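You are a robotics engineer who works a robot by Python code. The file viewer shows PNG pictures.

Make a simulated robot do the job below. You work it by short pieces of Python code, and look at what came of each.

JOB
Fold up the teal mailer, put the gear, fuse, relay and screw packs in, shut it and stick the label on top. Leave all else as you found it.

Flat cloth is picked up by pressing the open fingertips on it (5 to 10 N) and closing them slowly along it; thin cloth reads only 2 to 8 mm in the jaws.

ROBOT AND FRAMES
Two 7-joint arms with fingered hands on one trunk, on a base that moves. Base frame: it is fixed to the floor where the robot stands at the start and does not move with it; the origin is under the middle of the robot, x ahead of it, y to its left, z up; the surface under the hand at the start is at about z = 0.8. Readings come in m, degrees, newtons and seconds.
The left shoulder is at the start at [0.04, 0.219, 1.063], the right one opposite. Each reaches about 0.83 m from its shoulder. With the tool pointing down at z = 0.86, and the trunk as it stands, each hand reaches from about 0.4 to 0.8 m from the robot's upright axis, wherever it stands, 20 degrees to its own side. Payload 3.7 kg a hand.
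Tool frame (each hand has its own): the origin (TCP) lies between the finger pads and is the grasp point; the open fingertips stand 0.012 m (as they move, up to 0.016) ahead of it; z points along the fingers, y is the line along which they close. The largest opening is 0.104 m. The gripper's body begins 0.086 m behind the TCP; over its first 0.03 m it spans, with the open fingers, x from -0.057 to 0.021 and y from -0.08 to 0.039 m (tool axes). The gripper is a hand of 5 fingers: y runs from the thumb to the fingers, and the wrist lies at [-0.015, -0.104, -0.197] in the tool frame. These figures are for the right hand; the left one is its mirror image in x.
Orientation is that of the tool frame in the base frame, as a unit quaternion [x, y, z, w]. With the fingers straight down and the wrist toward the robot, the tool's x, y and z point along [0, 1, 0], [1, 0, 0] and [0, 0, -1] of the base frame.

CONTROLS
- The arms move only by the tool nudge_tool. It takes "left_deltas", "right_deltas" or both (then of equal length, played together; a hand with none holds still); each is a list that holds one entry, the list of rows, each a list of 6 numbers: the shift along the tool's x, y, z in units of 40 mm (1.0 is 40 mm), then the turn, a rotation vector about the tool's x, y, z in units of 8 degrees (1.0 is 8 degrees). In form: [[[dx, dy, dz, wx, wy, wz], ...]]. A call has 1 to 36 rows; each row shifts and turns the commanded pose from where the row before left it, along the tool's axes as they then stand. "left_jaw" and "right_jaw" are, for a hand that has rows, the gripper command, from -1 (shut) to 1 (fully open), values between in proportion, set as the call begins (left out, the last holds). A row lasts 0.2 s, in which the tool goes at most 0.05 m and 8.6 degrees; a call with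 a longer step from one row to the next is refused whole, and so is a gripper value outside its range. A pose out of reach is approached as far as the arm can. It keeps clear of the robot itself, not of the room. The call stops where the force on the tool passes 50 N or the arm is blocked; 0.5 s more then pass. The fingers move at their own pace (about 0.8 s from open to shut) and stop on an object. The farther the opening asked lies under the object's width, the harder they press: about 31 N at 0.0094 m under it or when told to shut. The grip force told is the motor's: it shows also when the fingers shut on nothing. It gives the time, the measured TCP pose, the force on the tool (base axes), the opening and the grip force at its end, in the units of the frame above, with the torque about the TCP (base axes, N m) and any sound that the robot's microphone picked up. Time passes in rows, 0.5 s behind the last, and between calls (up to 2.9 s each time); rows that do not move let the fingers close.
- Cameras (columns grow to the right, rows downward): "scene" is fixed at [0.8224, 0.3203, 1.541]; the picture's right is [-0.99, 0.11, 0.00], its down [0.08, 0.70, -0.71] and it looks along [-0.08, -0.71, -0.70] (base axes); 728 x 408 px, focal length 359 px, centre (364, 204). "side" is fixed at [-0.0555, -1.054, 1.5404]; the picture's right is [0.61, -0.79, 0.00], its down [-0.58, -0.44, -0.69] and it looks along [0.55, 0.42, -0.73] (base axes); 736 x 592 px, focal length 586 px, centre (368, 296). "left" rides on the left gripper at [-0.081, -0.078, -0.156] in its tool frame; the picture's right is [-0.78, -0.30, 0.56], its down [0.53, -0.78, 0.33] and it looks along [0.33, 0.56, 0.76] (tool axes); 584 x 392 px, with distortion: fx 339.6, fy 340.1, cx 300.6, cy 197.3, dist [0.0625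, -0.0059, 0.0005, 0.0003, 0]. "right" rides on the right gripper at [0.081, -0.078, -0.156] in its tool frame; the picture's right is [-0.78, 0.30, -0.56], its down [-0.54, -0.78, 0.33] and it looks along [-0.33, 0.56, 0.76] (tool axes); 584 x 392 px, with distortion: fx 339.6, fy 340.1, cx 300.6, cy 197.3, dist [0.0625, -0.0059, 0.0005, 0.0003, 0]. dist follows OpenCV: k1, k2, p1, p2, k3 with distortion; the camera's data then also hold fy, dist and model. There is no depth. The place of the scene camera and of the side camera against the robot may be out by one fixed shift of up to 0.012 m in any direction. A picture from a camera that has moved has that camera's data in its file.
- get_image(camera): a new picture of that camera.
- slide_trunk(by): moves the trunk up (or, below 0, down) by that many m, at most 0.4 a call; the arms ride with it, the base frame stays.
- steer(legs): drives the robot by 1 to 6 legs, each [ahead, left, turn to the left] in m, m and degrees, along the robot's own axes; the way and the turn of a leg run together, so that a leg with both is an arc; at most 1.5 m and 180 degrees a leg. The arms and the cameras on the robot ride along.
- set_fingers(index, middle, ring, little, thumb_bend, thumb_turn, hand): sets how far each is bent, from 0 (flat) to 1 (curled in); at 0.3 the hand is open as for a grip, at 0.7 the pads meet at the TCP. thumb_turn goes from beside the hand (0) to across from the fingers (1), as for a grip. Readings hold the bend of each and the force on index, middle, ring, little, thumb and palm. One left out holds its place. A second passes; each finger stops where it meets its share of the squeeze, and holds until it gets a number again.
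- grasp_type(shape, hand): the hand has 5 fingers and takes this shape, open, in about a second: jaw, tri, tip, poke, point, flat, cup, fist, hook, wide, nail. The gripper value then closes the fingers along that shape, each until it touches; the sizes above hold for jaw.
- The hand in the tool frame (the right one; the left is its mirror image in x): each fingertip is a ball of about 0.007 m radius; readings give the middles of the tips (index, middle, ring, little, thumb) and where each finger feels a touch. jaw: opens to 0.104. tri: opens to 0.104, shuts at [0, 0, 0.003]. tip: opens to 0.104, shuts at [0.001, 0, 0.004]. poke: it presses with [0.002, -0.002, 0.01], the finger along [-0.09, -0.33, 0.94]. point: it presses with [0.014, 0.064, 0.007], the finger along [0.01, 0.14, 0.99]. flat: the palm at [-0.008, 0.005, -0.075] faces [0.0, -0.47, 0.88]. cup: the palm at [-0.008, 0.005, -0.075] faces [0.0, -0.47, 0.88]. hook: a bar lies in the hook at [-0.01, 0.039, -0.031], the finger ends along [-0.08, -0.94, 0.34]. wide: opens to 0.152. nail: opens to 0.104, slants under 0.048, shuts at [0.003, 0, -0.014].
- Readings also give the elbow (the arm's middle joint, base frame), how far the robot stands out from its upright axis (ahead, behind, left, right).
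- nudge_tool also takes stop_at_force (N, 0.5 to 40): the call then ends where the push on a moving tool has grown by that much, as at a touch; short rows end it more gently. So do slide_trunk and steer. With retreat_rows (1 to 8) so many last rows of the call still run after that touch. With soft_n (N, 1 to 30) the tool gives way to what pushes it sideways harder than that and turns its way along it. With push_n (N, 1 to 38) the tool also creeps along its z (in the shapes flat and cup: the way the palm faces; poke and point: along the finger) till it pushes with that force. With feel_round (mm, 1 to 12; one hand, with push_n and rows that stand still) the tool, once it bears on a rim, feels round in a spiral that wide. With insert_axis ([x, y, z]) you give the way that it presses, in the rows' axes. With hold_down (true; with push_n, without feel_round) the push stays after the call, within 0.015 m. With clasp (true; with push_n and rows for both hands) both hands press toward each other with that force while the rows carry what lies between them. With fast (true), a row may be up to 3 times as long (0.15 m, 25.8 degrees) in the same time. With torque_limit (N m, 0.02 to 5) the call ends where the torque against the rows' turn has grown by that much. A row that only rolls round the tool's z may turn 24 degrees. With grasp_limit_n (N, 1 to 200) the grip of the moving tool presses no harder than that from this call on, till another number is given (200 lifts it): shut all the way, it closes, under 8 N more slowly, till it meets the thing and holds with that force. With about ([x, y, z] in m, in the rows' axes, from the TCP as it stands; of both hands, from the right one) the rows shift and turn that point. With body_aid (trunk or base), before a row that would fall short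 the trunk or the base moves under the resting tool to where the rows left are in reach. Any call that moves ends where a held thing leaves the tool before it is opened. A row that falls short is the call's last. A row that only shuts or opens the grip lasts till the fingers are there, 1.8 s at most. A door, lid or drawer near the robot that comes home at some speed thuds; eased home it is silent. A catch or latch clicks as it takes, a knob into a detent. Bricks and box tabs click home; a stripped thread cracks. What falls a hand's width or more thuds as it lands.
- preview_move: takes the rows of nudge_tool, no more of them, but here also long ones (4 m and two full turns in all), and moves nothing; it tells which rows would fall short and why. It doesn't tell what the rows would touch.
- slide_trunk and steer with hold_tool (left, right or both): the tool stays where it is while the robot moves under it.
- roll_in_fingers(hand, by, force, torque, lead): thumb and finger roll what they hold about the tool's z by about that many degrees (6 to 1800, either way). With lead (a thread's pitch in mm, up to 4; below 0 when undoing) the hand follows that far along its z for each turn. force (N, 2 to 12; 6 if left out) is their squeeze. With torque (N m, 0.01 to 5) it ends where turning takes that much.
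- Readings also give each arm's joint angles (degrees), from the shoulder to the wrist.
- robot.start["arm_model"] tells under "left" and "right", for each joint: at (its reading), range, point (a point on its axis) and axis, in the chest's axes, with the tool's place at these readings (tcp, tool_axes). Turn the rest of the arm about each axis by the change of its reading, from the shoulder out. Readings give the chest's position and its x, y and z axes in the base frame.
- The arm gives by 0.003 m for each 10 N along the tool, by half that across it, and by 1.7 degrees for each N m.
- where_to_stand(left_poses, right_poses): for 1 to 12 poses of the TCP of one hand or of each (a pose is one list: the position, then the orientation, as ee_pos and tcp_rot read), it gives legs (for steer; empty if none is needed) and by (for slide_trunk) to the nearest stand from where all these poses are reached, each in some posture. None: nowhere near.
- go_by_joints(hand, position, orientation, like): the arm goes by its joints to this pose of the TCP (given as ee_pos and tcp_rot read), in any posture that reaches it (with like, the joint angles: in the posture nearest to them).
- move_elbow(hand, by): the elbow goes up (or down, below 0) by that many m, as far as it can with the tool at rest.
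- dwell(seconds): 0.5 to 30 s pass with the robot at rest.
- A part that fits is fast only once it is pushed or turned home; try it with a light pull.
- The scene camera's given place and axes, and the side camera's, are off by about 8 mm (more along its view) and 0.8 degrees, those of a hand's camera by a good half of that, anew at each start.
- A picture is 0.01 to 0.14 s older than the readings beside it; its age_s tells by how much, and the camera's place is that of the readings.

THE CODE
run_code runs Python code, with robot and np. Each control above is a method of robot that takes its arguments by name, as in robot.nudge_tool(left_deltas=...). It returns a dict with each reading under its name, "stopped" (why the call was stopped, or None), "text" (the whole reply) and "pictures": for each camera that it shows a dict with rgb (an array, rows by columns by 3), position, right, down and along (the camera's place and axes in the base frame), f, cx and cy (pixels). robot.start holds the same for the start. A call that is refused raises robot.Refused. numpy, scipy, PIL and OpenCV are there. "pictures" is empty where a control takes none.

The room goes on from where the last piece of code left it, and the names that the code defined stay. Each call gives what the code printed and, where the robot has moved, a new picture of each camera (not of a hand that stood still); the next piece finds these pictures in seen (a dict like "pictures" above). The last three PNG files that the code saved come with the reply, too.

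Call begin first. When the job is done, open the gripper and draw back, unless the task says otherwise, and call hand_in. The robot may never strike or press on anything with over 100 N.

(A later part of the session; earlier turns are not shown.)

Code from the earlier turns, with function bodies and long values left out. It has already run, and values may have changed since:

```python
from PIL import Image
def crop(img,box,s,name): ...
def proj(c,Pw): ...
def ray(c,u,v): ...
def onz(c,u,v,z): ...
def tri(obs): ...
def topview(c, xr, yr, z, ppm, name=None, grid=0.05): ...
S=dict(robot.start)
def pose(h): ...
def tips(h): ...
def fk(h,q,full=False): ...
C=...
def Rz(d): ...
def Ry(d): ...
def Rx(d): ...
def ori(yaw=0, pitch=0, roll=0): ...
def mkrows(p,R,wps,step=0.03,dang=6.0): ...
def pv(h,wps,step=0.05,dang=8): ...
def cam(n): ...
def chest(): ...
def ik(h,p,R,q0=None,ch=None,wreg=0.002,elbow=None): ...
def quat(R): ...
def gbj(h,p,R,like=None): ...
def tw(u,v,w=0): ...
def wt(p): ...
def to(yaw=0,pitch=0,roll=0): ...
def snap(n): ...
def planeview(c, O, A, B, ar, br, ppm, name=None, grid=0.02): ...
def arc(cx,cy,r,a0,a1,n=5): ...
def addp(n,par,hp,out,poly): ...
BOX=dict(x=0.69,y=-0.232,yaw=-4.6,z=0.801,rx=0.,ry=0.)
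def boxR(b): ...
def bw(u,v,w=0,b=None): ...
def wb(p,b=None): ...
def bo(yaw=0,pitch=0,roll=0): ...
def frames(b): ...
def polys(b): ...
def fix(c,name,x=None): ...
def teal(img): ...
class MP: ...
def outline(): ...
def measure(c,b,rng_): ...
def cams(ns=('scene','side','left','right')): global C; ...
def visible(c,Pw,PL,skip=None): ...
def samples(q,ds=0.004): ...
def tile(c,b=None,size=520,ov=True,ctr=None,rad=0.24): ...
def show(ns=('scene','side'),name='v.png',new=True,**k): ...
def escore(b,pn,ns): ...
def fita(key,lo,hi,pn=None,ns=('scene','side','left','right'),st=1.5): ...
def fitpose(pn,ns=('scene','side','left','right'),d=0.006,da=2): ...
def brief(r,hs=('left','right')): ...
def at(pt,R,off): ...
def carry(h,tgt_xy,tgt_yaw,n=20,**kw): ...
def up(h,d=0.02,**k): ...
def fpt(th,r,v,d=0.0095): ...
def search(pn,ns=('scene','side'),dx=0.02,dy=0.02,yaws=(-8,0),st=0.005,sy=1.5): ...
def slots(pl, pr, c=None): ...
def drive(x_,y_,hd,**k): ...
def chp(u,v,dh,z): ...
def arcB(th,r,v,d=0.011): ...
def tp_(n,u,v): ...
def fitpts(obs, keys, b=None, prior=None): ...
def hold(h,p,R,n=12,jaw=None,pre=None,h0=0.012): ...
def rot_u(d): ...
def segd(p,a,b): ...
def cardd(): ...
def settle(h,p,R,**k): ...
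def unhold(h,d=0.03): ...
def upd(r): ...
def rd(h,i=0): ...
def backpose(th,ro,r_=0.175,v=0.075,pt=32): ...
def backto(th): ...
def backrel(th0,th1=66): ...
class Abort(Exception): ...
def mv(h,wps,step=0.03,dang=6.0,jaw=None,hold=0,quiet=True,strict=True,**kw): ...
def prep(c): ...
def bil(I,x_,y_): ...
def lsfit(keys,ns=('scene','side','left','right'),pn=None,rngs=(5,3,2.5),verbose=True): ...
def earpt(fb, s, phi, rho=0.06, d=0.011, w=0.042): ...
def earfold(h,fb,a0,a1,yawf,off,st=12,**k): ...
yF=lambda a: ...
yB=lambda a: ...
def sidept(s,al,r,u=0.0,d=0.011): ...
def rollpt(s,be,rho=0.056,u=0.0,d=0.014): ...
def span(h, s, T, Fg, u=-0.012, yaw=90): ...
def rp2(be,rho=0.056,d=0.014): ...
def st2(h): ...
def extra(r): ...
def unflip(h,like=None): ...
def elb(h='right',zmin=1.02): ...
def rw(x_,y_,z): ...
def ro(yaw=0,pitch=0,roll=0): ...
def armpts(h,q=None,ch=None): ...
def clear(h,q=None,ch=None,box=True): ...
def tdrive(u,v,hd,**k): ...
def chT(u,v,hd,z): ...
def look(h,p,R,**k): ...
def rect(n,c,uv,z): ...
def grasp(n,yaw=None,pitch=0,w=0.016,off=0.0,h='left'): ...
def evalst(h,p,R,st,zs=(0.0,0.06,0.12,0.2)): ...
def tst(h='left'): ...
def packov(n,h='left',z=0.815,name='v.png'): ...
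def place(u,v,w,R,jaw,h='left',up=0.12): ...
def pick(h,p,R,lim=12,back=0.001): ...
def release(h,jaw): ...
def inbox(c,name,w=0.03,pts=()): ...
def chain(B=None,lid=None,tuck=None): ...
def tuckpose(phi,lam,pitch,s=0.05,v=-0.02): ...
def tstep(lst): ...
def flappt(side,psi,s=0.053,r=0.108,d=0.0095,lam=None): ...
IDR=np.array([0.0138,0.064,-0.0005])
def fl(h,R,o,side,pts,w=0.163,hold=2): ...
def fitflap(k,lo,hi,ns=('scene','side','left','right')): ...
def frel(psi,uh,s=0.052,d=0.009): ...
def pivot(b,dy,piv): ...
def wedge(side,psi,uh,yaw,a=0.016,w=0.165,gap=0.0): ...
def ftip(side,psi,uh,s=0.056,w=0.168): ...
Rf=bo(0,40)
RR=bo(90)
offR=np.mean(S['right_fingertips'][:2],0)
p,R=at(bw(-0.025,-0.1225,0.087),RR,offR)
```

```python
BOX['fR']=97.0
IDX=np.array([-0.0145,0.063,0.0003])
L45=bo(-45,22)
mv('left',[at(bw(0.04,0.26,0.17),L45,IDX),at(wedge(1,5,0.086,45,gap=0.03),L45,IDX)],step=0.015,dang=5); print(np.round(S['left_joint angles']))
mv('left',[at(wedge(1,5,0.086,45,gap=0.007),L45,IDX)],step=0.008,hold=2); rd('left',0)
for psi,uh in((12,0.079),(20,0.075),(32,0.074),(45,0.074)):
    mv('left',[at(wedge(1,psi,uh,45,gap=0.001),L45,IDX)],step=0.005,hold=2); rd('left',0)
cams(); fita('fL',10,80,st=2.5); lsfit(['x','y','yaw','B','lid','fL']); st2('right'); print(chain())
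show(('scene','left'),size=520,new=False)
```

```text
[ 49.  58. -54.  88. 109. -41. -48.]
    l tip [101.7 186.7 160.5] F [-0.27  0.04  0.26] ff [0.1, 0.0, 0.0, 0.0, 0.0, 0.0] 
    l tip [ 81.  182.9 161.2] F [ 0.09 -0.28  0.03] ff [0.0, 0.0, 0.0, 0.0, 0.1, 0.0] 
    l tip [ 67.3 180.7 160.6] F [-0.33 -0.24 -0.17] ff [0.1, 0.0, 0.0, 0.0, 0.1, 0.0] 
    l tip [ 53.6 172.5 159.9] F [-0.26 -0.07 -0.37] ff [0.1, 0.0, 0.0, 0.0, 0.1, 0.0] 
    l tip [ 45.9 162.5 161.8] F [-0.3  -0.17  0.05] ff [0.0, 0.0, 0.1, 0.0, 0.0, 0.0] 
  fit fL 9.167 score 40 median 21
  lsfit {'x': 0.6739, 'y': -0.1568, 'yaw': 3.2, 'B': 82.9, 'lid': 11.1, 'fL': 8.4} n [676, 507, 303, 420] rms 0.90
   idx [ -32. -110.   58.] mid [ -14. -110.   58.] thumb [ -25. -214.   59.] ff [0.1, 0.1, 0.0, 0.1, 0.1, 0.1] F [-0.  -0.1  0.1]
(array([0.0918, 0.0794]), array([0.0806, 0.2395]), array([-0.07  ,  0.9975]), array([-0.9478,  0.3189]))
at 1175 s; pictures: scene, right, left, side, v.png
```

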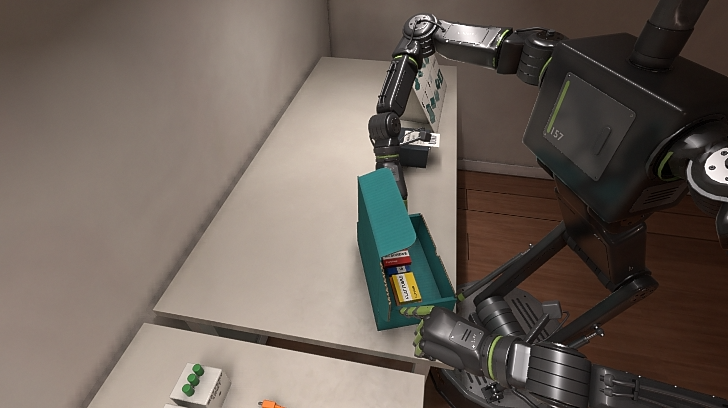

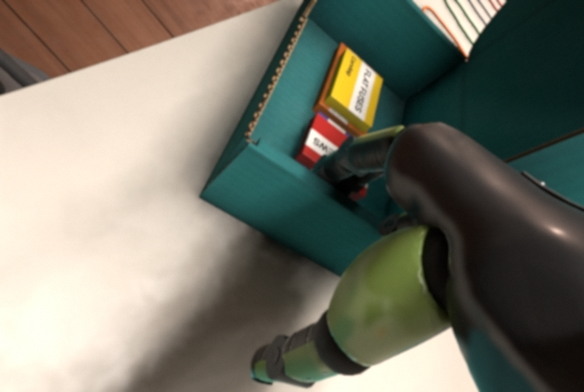

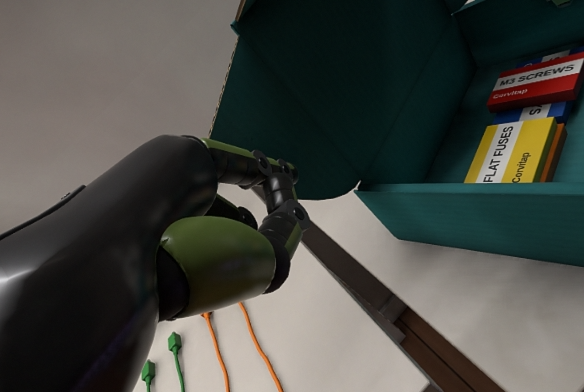

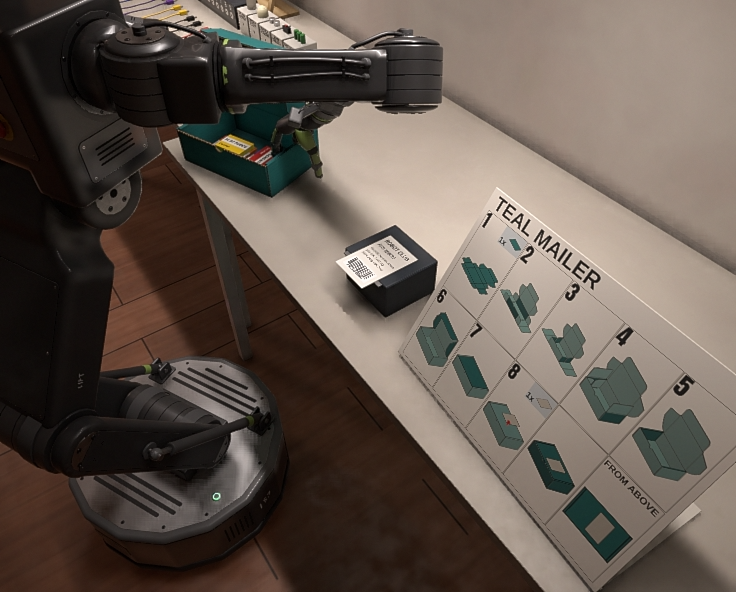

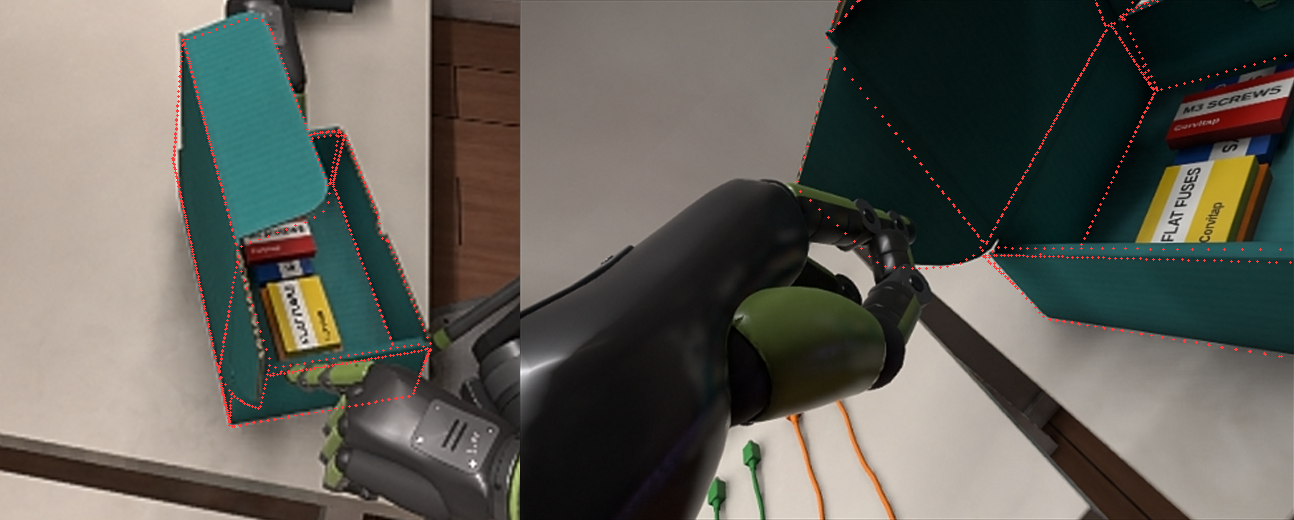

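```python
p,R=pose('right')
mv('right',[(p+Rz(BOX['yaw'])@[0,0.003,0.0],R),(p+Rz(BOX['yaw'])@[0,0.003,0.06],R)],step=0.008)
mv('left',[at(bw(0.04,0.24,0.17),L45,IDX)],step=0.015)
cams(); lsfit(['x','y','yaw','F','B','lid','tuck','fL','SR','SL']); st2('right')
Image.fromarray(tile(C['right'],size=784)).save('a.png'); Image.fromarray(tile(C['left'],size=784)).save('b.png')
```

```text
lsfit {'x': 0.6745, 'y': -0.1598, 'yaw': 3.4, 'F': 87.2, 'B': 83.4, 'lid': 10.5, 'tuck': 66.0, 'fL': 8.7, 'SR': 91.0, 'SL': 89.6} n [905, 612, 342, 487] rms 0.75
   idx [ -35. -105.  119.] mid [ -17. -106.  119.] thumb [ -28. -209.  120.] ff [0.1, 0.0, 0.0, 0.1, 0.1, 0.1] F [ 0.  -0.9 -0.4]
at 1180 s; pictures: scene, right, left, side, a.png, b.png
```

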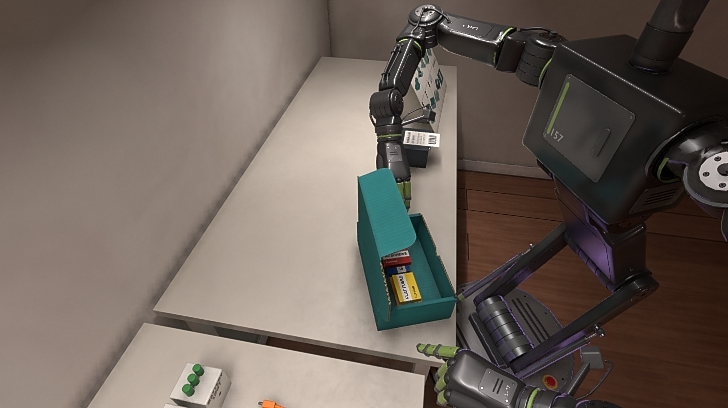

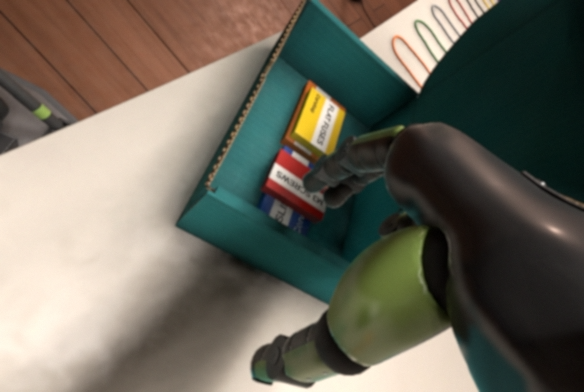

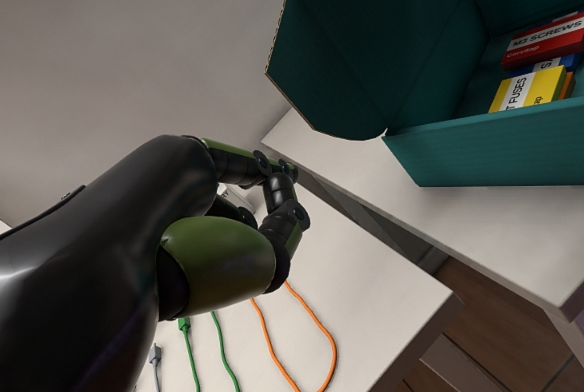

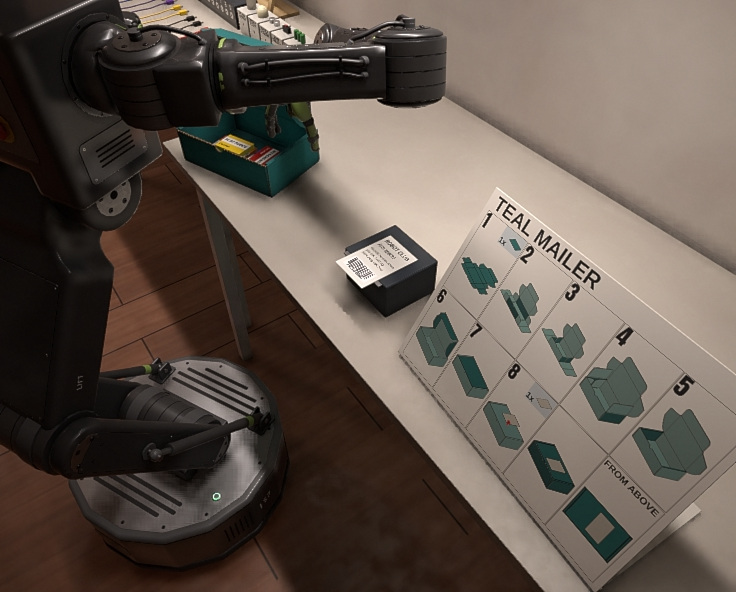

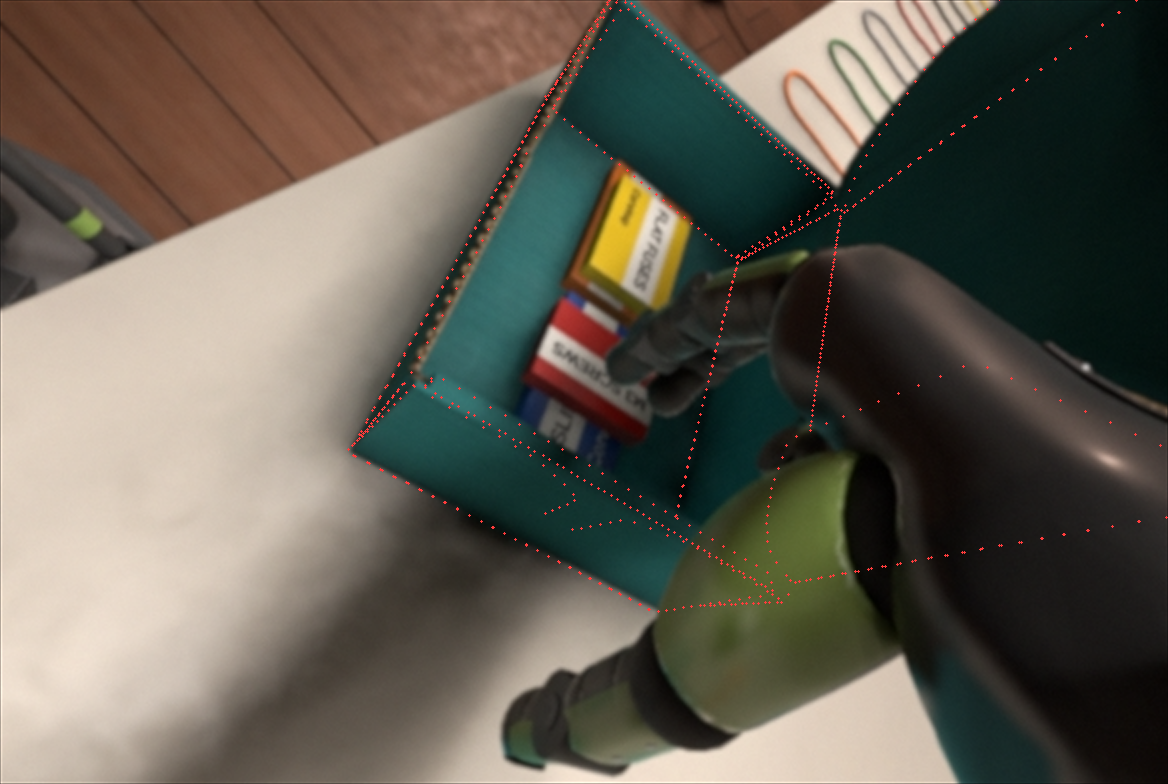

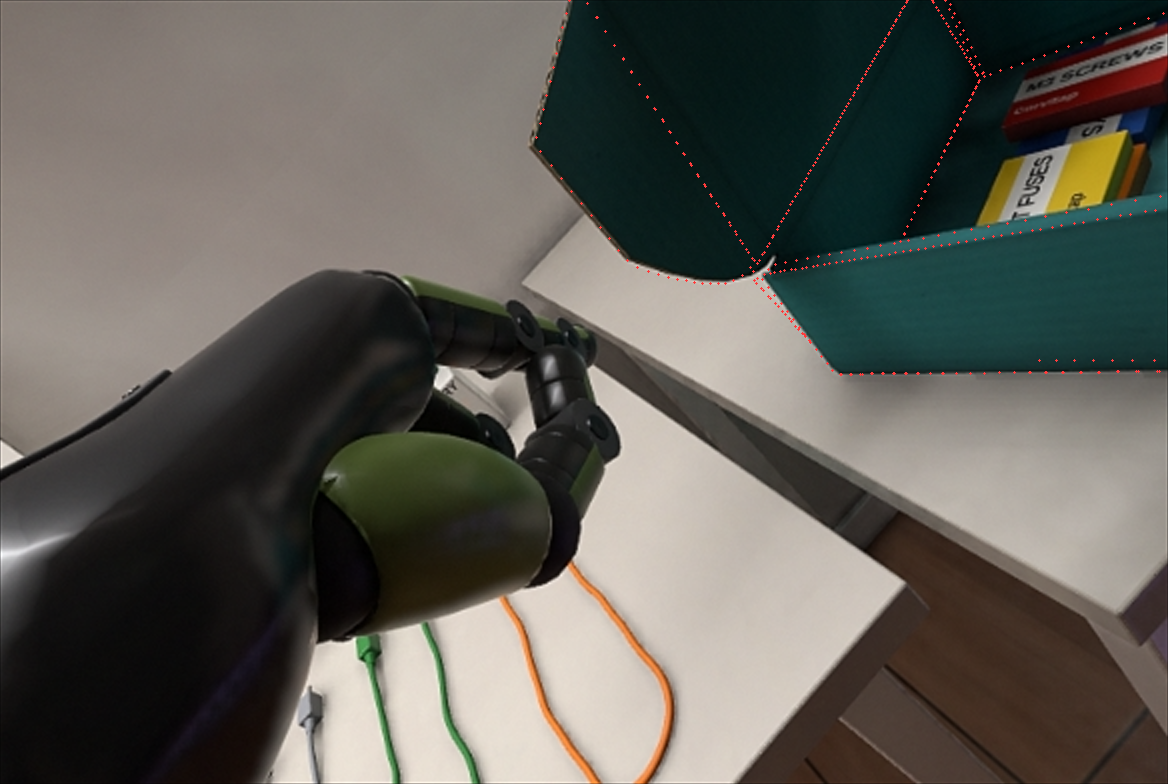

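```python
c=C['right']
for nm,uv,z in(('orange FL',(620,160),0.8165),('orange FR',(566,281),0.8165),('yellow FL',(630,167),0.832),('yellow FR',(585,268),0.832),('yellow BL',(692,216),0.832),('red FR',(527,372),0.832),('blue FR',(519,415),0.8165)):
    print(nm,wb(onz(c,uv[0]/2,uv[1]/2,z)).round(4))
RR=bo(90); offR=np.mean(S['right_fingertips'][:2],0)
p,R=at(bw(-0.025,-0.1262,0.087),RR,offR)
hold('right',p,R,n=19); st2('right'); print(S['right_fingertips'][:2])
r=upd(robot.dwell(seconds=2)); st2('right'); print(S['right_touch'])
```

```text
orange FL [-0.0291  0.1082  0.0165]
orange FR [-0.0307  0.0049  0.0165]
yellow FL [-0.0269  0.0893  0.032 ]
yellow FR [-0.0289  0.0057  0.032 ]
yellow BL [0.0208 0.0905 0.032 ]
red FR [-0.0356 -0.0661  0.032 ]
blue FR [-0.0263 -0.0783  0.0165]
  >> right_still pressing with: 19
  >> right_touch: [-, [-0.0068, 0.0517, 0.0122], -, -, -]
   R box mm [ -24.  -174.    89.7] F [-0.4 -1.8 15.4] w 0.0868 ff [0.1, 18.9, 0.1, 0.1, 0.1, 0.0] q [  88   63 -110  111  113  -41  -54]
   idx [ -33. -123.   87.] mid [ -15. -123.   88.] thumb [ -24. -227.   84.] ff [0.1, 18.9, 0.1, 0.1, 0.1, 0.0] F [-0.4 -1.8 15.4]
[[0.0091, 0.051, 0.0046], [-0.0088, 0.0504, 0.004]]
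   idx [ -32. -122.   89.] mid [ -14. -123.   89.] thumb [ -23. -226.   86.] ff [0.0, 20.1, 0.0, 0.0, 0.1, 0.0] F [-0.9 -3.9 19.8]
[None, [-0.0064, 0.0521, 0.0121], None, None, None]
at 1186 s; pictures: scene, right, side
```

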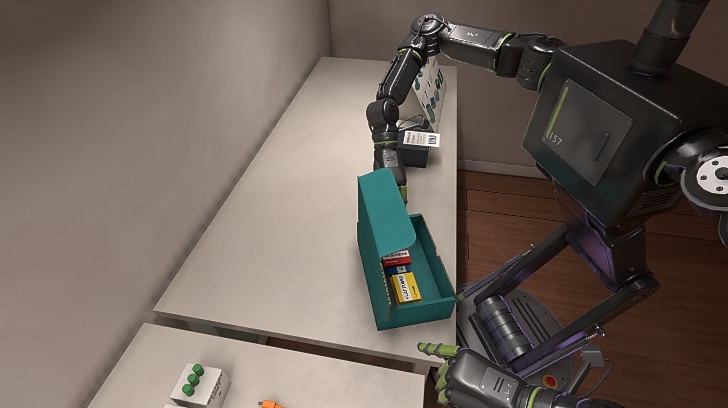

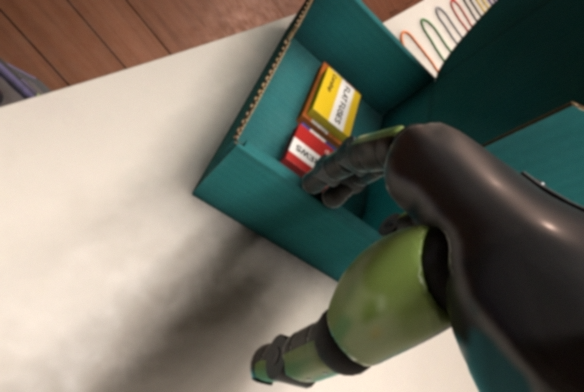

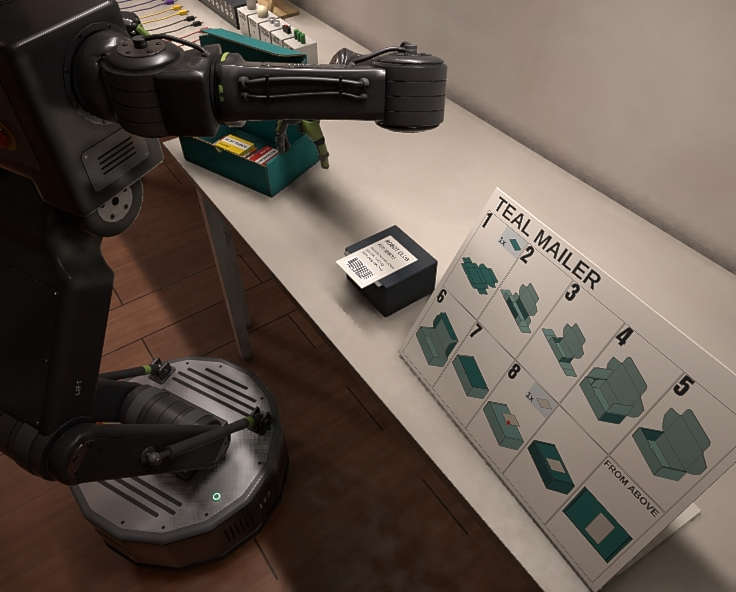

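```python
mv('left',[(bw(-0.04,0.22,0.16),bo(-25,10))],step=0.02,dang=5)
r=upd(robot.grasp_type(shape='tri',hand='left'))
mv('left',[(bw(-0.035,0.12,0.125),bo(-5,5)),(bw(-0.025,0.055,0.11),bo(0,5)),(bw(-0.004,0.052,0.065),bo(0,0))],step=0.02,dang=5,jaw=0.55)
print(np.round(S['left_joint angles']),clear('left')); st2('left'); st2('right')
cams(); lsfit(['x','y','yaw','B','lid'])
pts=[bw(a,b,0.0165) for a in(-0.031,0.026) for b in(0.005,0.101)]+[bw(a,b,0.0165) for a in(-0.027,0.027) for b in(-0.083,)]
inbox(C['left'],'a.png',pts=pts); inbox(C['right'],'b.png',pts=pts)
```

```text
[ 47.  26. -70. 116.  19. -91.  68.] (0.011, 'lid', 'fing')
   idx [46. 42. 60.] mid [46. 60. 60.] thumb [-50.  52.  61.] ff [0.1, 0.0, 0.0, 0.1, 0.0, 0.0] F [-0.2 -0.7 -1.5]
   idx [ -33. -123.   88.] mid [ -14. -122.   88.] thumb [ -23. -226.   85.] ff [0.1, 18.2, 0.0, 0.0, 0.0, 0.0] F [-1.9 -1.5 17.9]
  lsfit {'x': 0.6749, 'y': -0.1592, 'yaw': 3.3, 'B': 82.8, 'lid': 11.6} n [690, 598, 151, 314] rms 0.79
at 1192 s; pictures: scene, left, side, a.png, b.png
```

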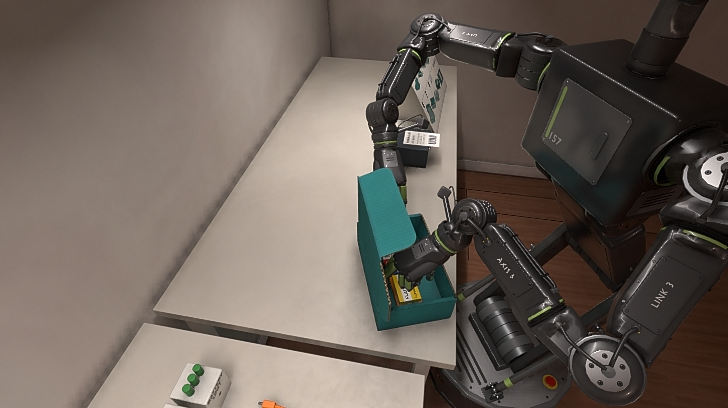

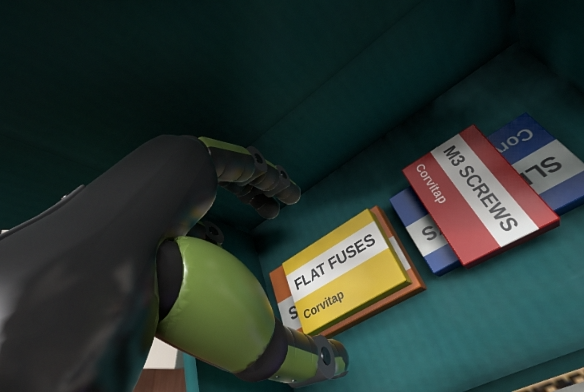

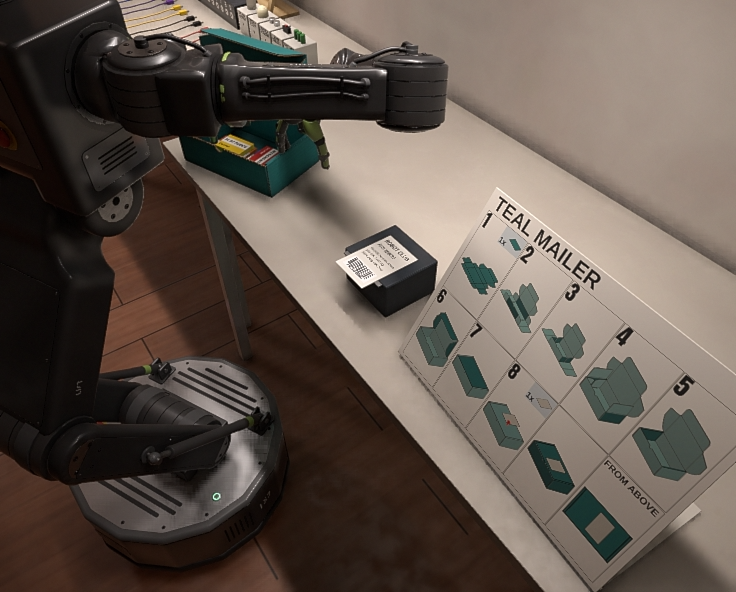

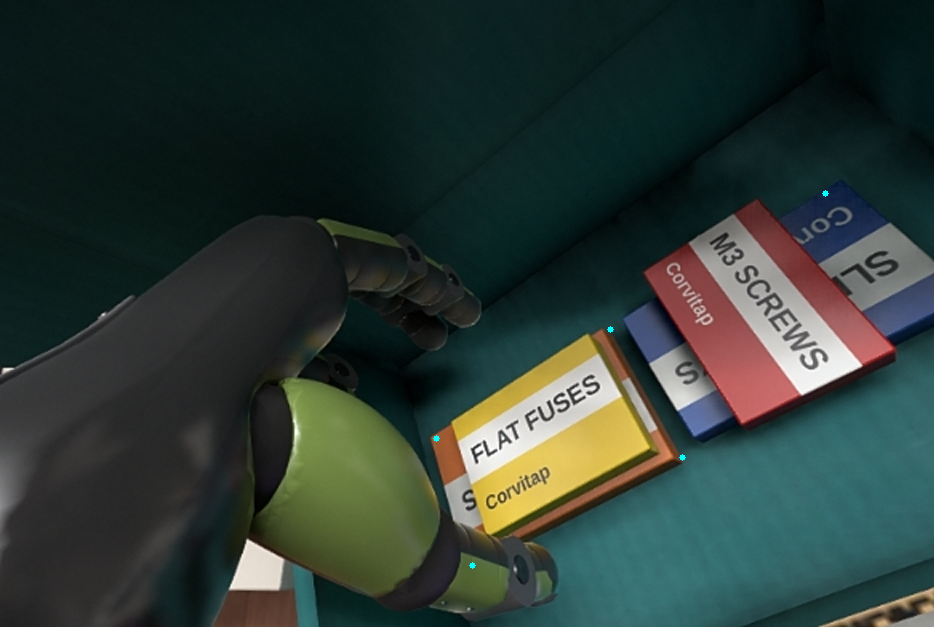

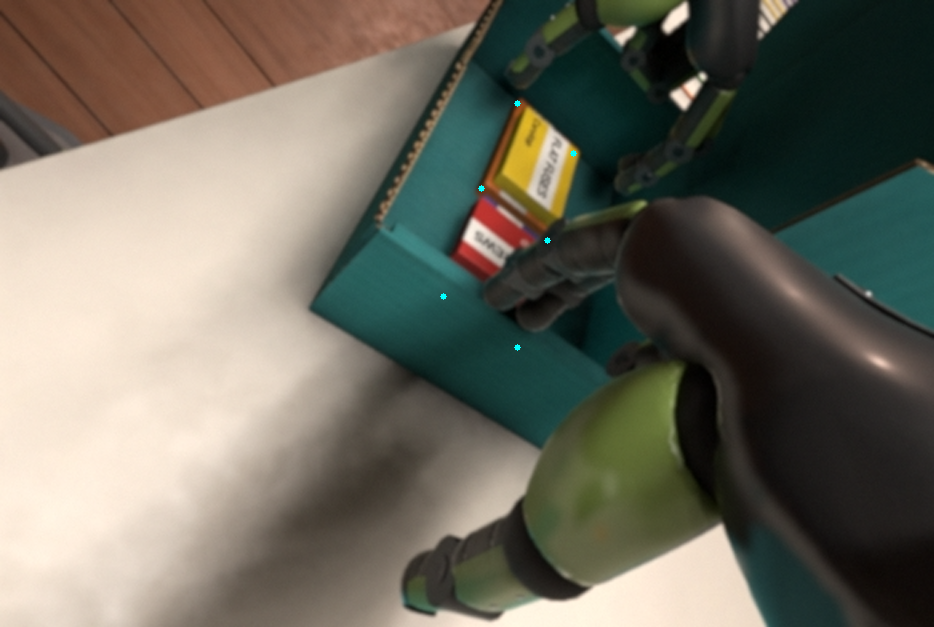

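```python
R=bo(0)
mv('left',[(bw(-0.002,0.05,0.03),R)],step=0.012)
r=mv('left',[(bw(-0.002,0.05,0.012),R)],step=0.002,stop_at_force=2.5); p=pose('left')[0]; print(wb(p))
assert wb(p)[2]<0.022
mv('left',[(p+[0,0,0.0015],R)])
r=upd(robot.nudge_tool(left_deltas=[[[0]*6]*8],left_jaw=-1,grasp_limit_n=10)); st2('left'); print(S['left_width'])
p=pose('left')[0]
mv('left',[(p+Rz(BOX['yaw'])@[0,-0.0105,0.0003],R)],step=0.003,hold=2); st2('left')
r=upd(robot.nudge_tool(left_deltas=[[[0]*6]*5],left_jaw=0.45))
mv('left',[(bw(-0.004,0.042,0.065),R)],step=0.012)
cams(); lsfit(['x','y','yaw','B','lid']); st2('right')
pts=[bw(a,b,0.0165) for a in(-0.031,0.026) for b in(-0.004,0.092)]+[bw(a,b,0.0165) for a in(-0.027,0.027) for b in(-0.092,)]
inbox(C['left'],'a.png',pts=pts)
```

```text
[-0.0027  0.0513  0.0152]
   idx [28. 41. 12.] mid [28. 58. 14.] thumb [-39.  50.  13.] ff [5.4, 4.3, 0.1, 0.0, 9.8, 0.1] F [0.1 0.  0.1]
0.0517
   idx [28. 29. 10.] mid [28. 47. 12.] thumb [-40.  38.  12.] ff [5.4, 4.3, 0.0, 0.0, 9.9, 0.0] F [-0.1  0.4  0. ]
  lsfit {'x': 0.6747, 'y': -0.1587, 'yaw': 3.4, 'B': 82.3, 'lid': 12.2} n [677, 603, 141, 350] rms 0.81
   idx [ -33. -124.   88.] mid [ -14. -124.   89.] thumb [ -23. -227.   85.] ff [0.0, 19.9, 0.1, 0.0, 0.1, 0.1] F [-0.8 -0.6 19.6]
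at 1205 s; pictures: scene, left, side, a.png
```

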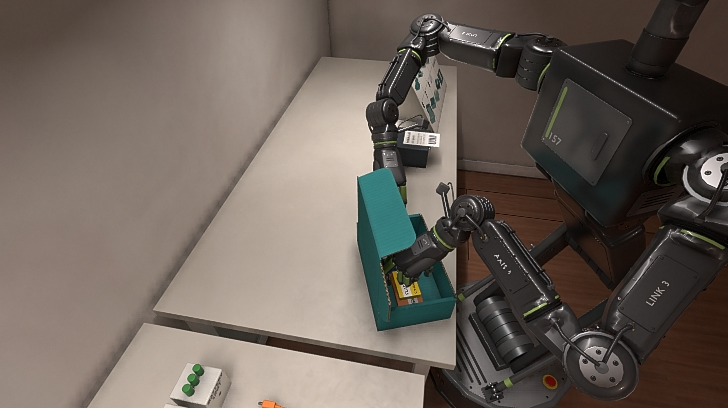

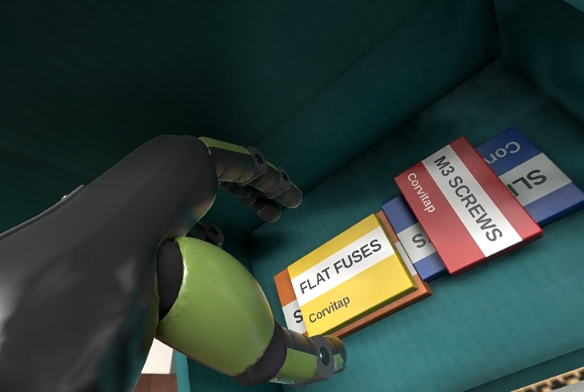

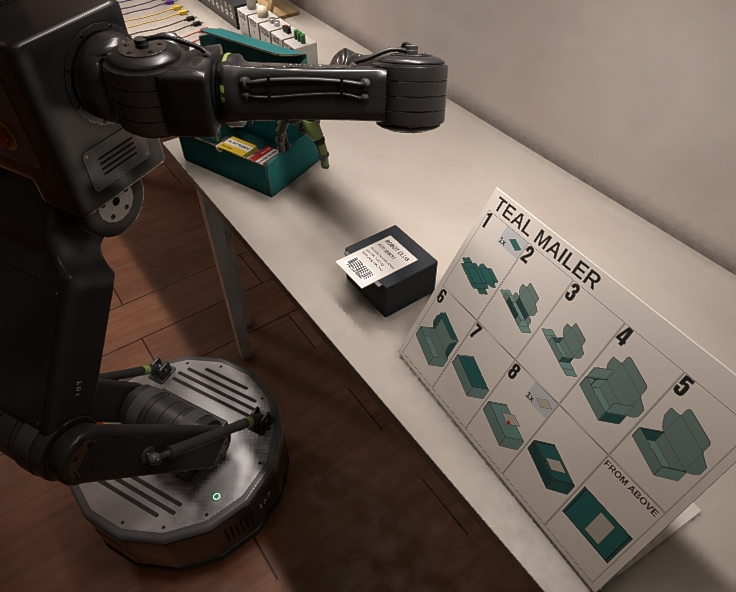

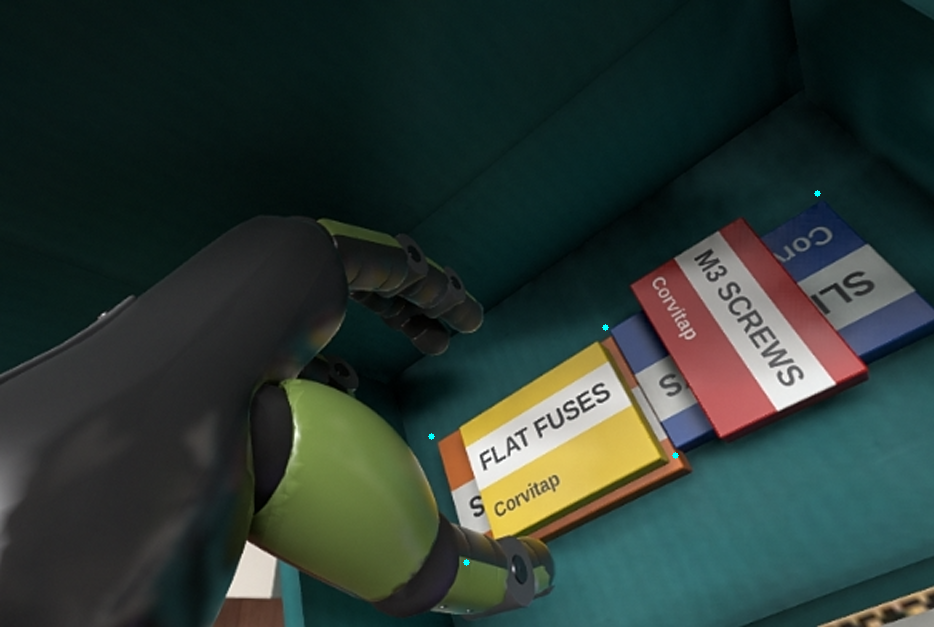

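```python
mv('left',[(bw(-0.025,0.05,0.11),bo(0,5)),(bw(-0.035,0.12,0.125),bo(-5,5)),(bw(-0.03,0.23,0.16),bo(-30,12))],step=0.02,dang=5)
r=upd(robot.grasp_type(shape='point',hand='left'))
L45=bo(-45,22)
mv('left',[at(bw(0.04,0.25,0.17),L45,IDX),at(wedge(1,7,0.085,45,gap=0.03),L45,IDX)],step=0.015,dang=5); print(np.round(S['left_joint angles'])); st2('right')
mv('left',[at(wedge(1,7,0.085,45,gap=0.007),L45,IDX)],step=0.008,hold=2); rd('left',0)
assert wb(tips('right')[1])[2]>0.083
for psi,uh in((13,0.078),(20,0.074),(32,0.073),(45,0.073)):
    mv('left',[at(wedge(1,psi,uh,45,gap=-0.001),L45,IDX)],step=0.005,hold=2); rd('left',0)
cams(); fita('fL',10,80,st=2.5); lsfit(['x','y','yaw','B','lid','fL']); st2('right'); print(chain())
show(('scene','left'),size=520,new=False)
```

```text
[ 52.  61. -58.  93. 107. -38. -42.]
   idx [ -33. -123.   87.] mid [ -15. -121.   89.] thumb [ -24. -227.   84.] ff [0.0, 17.1, 0.0, 0.0, 0.0, 0.0] F [-0.1 -2.1 17.6]
    l tip [ 99.1 184.1 164.4] F [-0.04  0.02 -0.09] ff [0.0, 0.1, 0.0, 0.0, 0.0, 0.0] 
    l tip [ 80.  181.5 163.6] F [0.91 1.56 0.42] ff [1.6, 0.1, 0.1, 0.0, 0.0, 0.0]  [[-0.0199, 0.059, -0.0191], -, -, -, -]
    l tip [ 67.6 175.9 167.2] F [ 1.2   2.7  -0.16] ff [2.4, 0.0, 0.0, 0.1, 0.1, 0.0]  [[-0.0199, 0.0583, -0.0195], -, -, -, -]
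    l tip [ 55.2 170.1 163.9] F [ 1.1   2.51 -0.55] ff [2.5, 0.0, 0.1, 0.0, 0.1, 0.0]  [[-0.0205, 0.0559, -0.026], -, -, -, -]
    l tip [ 40.1 160.  165.3] F [ 1.12  2.39 -0.43] ff [2.4, 0.0, 0.0, 0.0, 0.0, 0.0]  [[-0.0196, 0.0608, -0.0004], -, -, -, -]
  fit fL 66.67 score 46 median 28
  lsfit {'x': 0.6747, 'y': -0.1585, 'yaw': 3.6, 'B': 82.6, 'lid': 11.4, 'fL': 67.9} n [380, 471, 365, 431] rms 0.71
   idx [ -32. -124.   87.] mid [ -14. -123.   87.] thumb [ -23. -227.   85.] ff [0.1, 18.2, 0.0, 0.1, 0.0, 0.1] F [-0.8 -4.5 19.1]
(array([0.0922, 0.0793]), array([0.0811, 0.2395]), array([-0.069 ,  0.9976]), array([-0.9391,  0.3435]))
at 1221 s; pictures: scene, left, side, v.png
```

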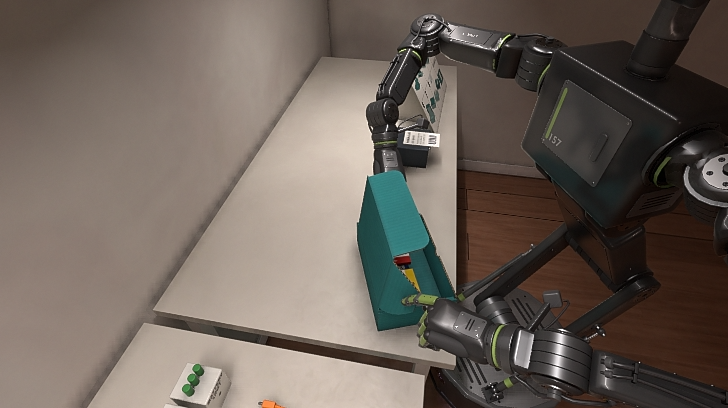

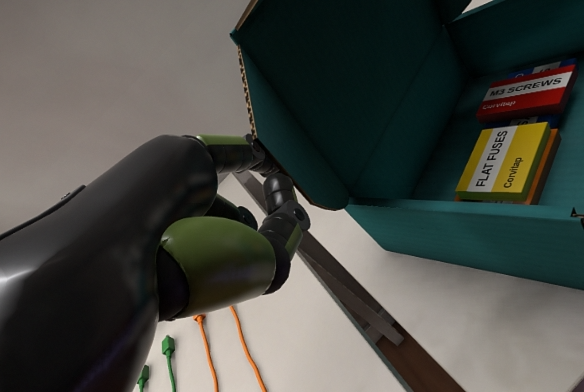

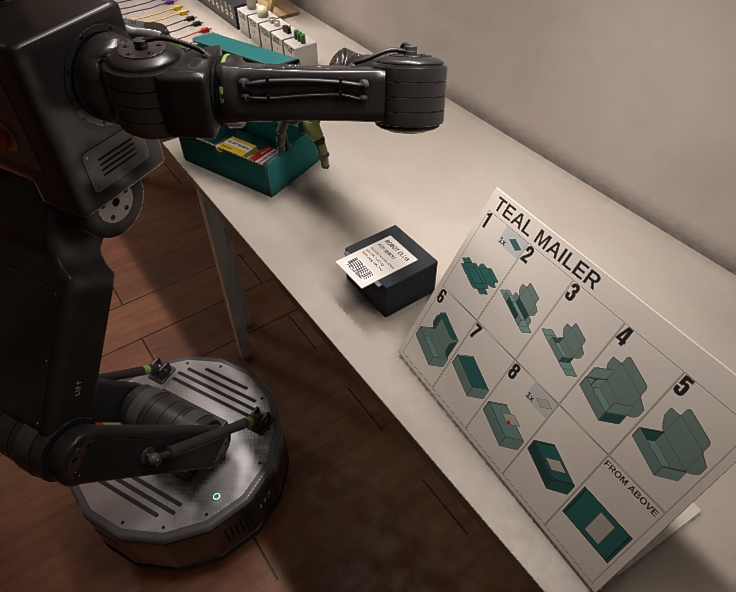

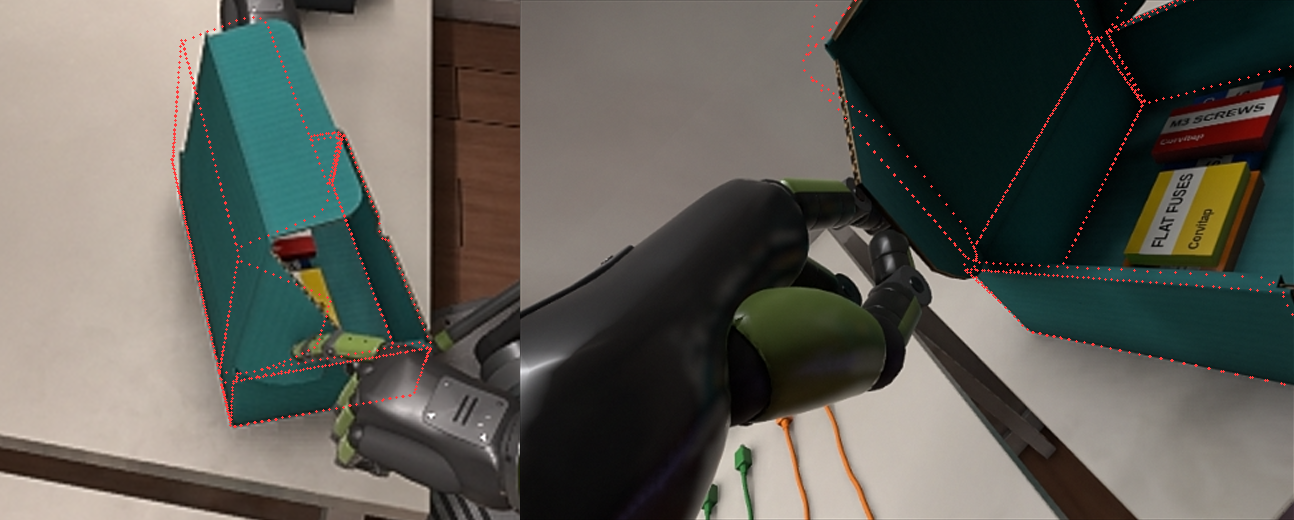

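```python
def fitlid(lams=np.arange(80,125,2.0),Bs=(79,82,85,88,91),ns=('scene','side','left','right'),pn=('lid','tuck','B')):
    best=None
    for B_i in Bs:
        for lam in lams:
            s=escore(dict(BOX,B=B_i,lid=lam-B_i),list(pn),ns)
            if best is None or s>best[0]: best=(s,B_i,lam-B_i)
    BOX['B'],BOX['lid']=float(best[1]),float(best[2]); print('  lid',best)
BOX['tuck']=69
fitlid(); fita('fL',10,80,st=2.5); lsfit(['B','lid','tuck','fL']); H,K,dl,t=chain(); print(H+0.086*dl)
show(('scene','left'),size=520,new=False)
```

```text
lid (np.float64(607.9973745791376), 88, np.float64(12.0))
  fit fL 42.5 score 98 median 45
  lsfit {'B': 84.2, 'lid': 17.3, 'tuck': 66.2, 'fL': 42.9} n [672, 579, 419, 444] rms 0.74
[0.0727 0.1639]
at 1221 s; pictures: v.png
```

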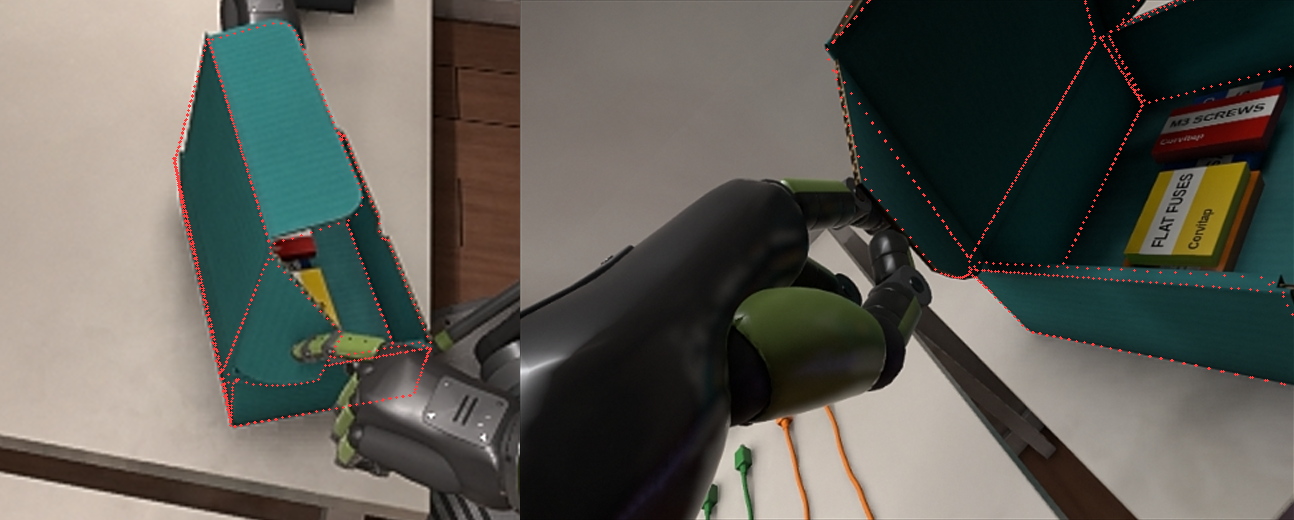

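```python
for psi,uh,yw,pt in((55,0.074,50,22),(67,0.076,56,22),(80,0.079,62,21),(93,0.082,66,20),(106,0.085,70,20)):
    mv('left',[at(ftip(1,psi,uh,s=0.057),bo(-yw,pt),IDX)],step=0.005,dang=3,hold=2); rd('left',0)
print('     ',np.round(S['left_joint angles'])); st2('right')
cams(); fitlid(); fita('fL',80,125,st=2.5); lsfit(['B','lid','tuck','fL']); H,K,dl,t=chain(); print(H+0.086*dl)
show(('scene','left'),size=520,new=False)
```

```text
l tip [ 31.5 156.5 168.8] F [ 1.34  2.35 -0.87] ff [2.4, 0.0, 0.0, 0.0, 0.0, 0.0]  [[-0.0186, 0.0643, 0.0017], -, -, -, -]
    l tip [ 28.3 149.3 167.4] F [ 1.39  2.94 -0.45] ff [3.0, 0.0, 0.0, 0.0, 0.1, 0.0]  [[-0.0192, 0.068, 0.0063], -, -, -, -]
    l tip [ 22.7 132.5 168.6] F [ 0.98  2.61 -0.69] ff [2.5, 0.1, 0.0, 0.1, 0.0, 0.0]  [[-0.0192, 0.0681, 0.0053], -, -, -, -]
    l tip [ 25.4 124.2 168.1] F [ 0.39  2.43 -0.09] ff [2.4, 0.1, 0.0, 0.1, 0.0, 0.1]  [[-0.0189, 0.0678, 0.0046], -, -, -, -]
    l tip [ 28.8 109.  167.3] F [-0.3   2.7   0.19] ff [2.4, 0.1, 0.0, 0.0, 0.0, 0.0]  [[-0.0099, 0.0686, 0.0061], -, -, -, -]
      [ 54.  57. -59. 100. 114. -51. -53.]
   idx [ -33. -122.   87.] mid [ -14. -121.   87.] thumb [ -24. -226.   84.] ff [0.1, 18.4, 0.0, 0.1, 0.0, 0.0] F [-0.5 -1.1 18.4]
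  lid (np.float64(647.5701826580995), 88, np.float64(8.0))
  fit fL 110 score 58 median 41
  lsfit {'B': 86.7, 'lid': 9.8, 'tuck': 69.1, 'fL': 108.0} n [658, 566, 708, 520] rms 0.93
[0.0768 0.1653]
at 1227 s; pictures: scene, left, side, v.png
```

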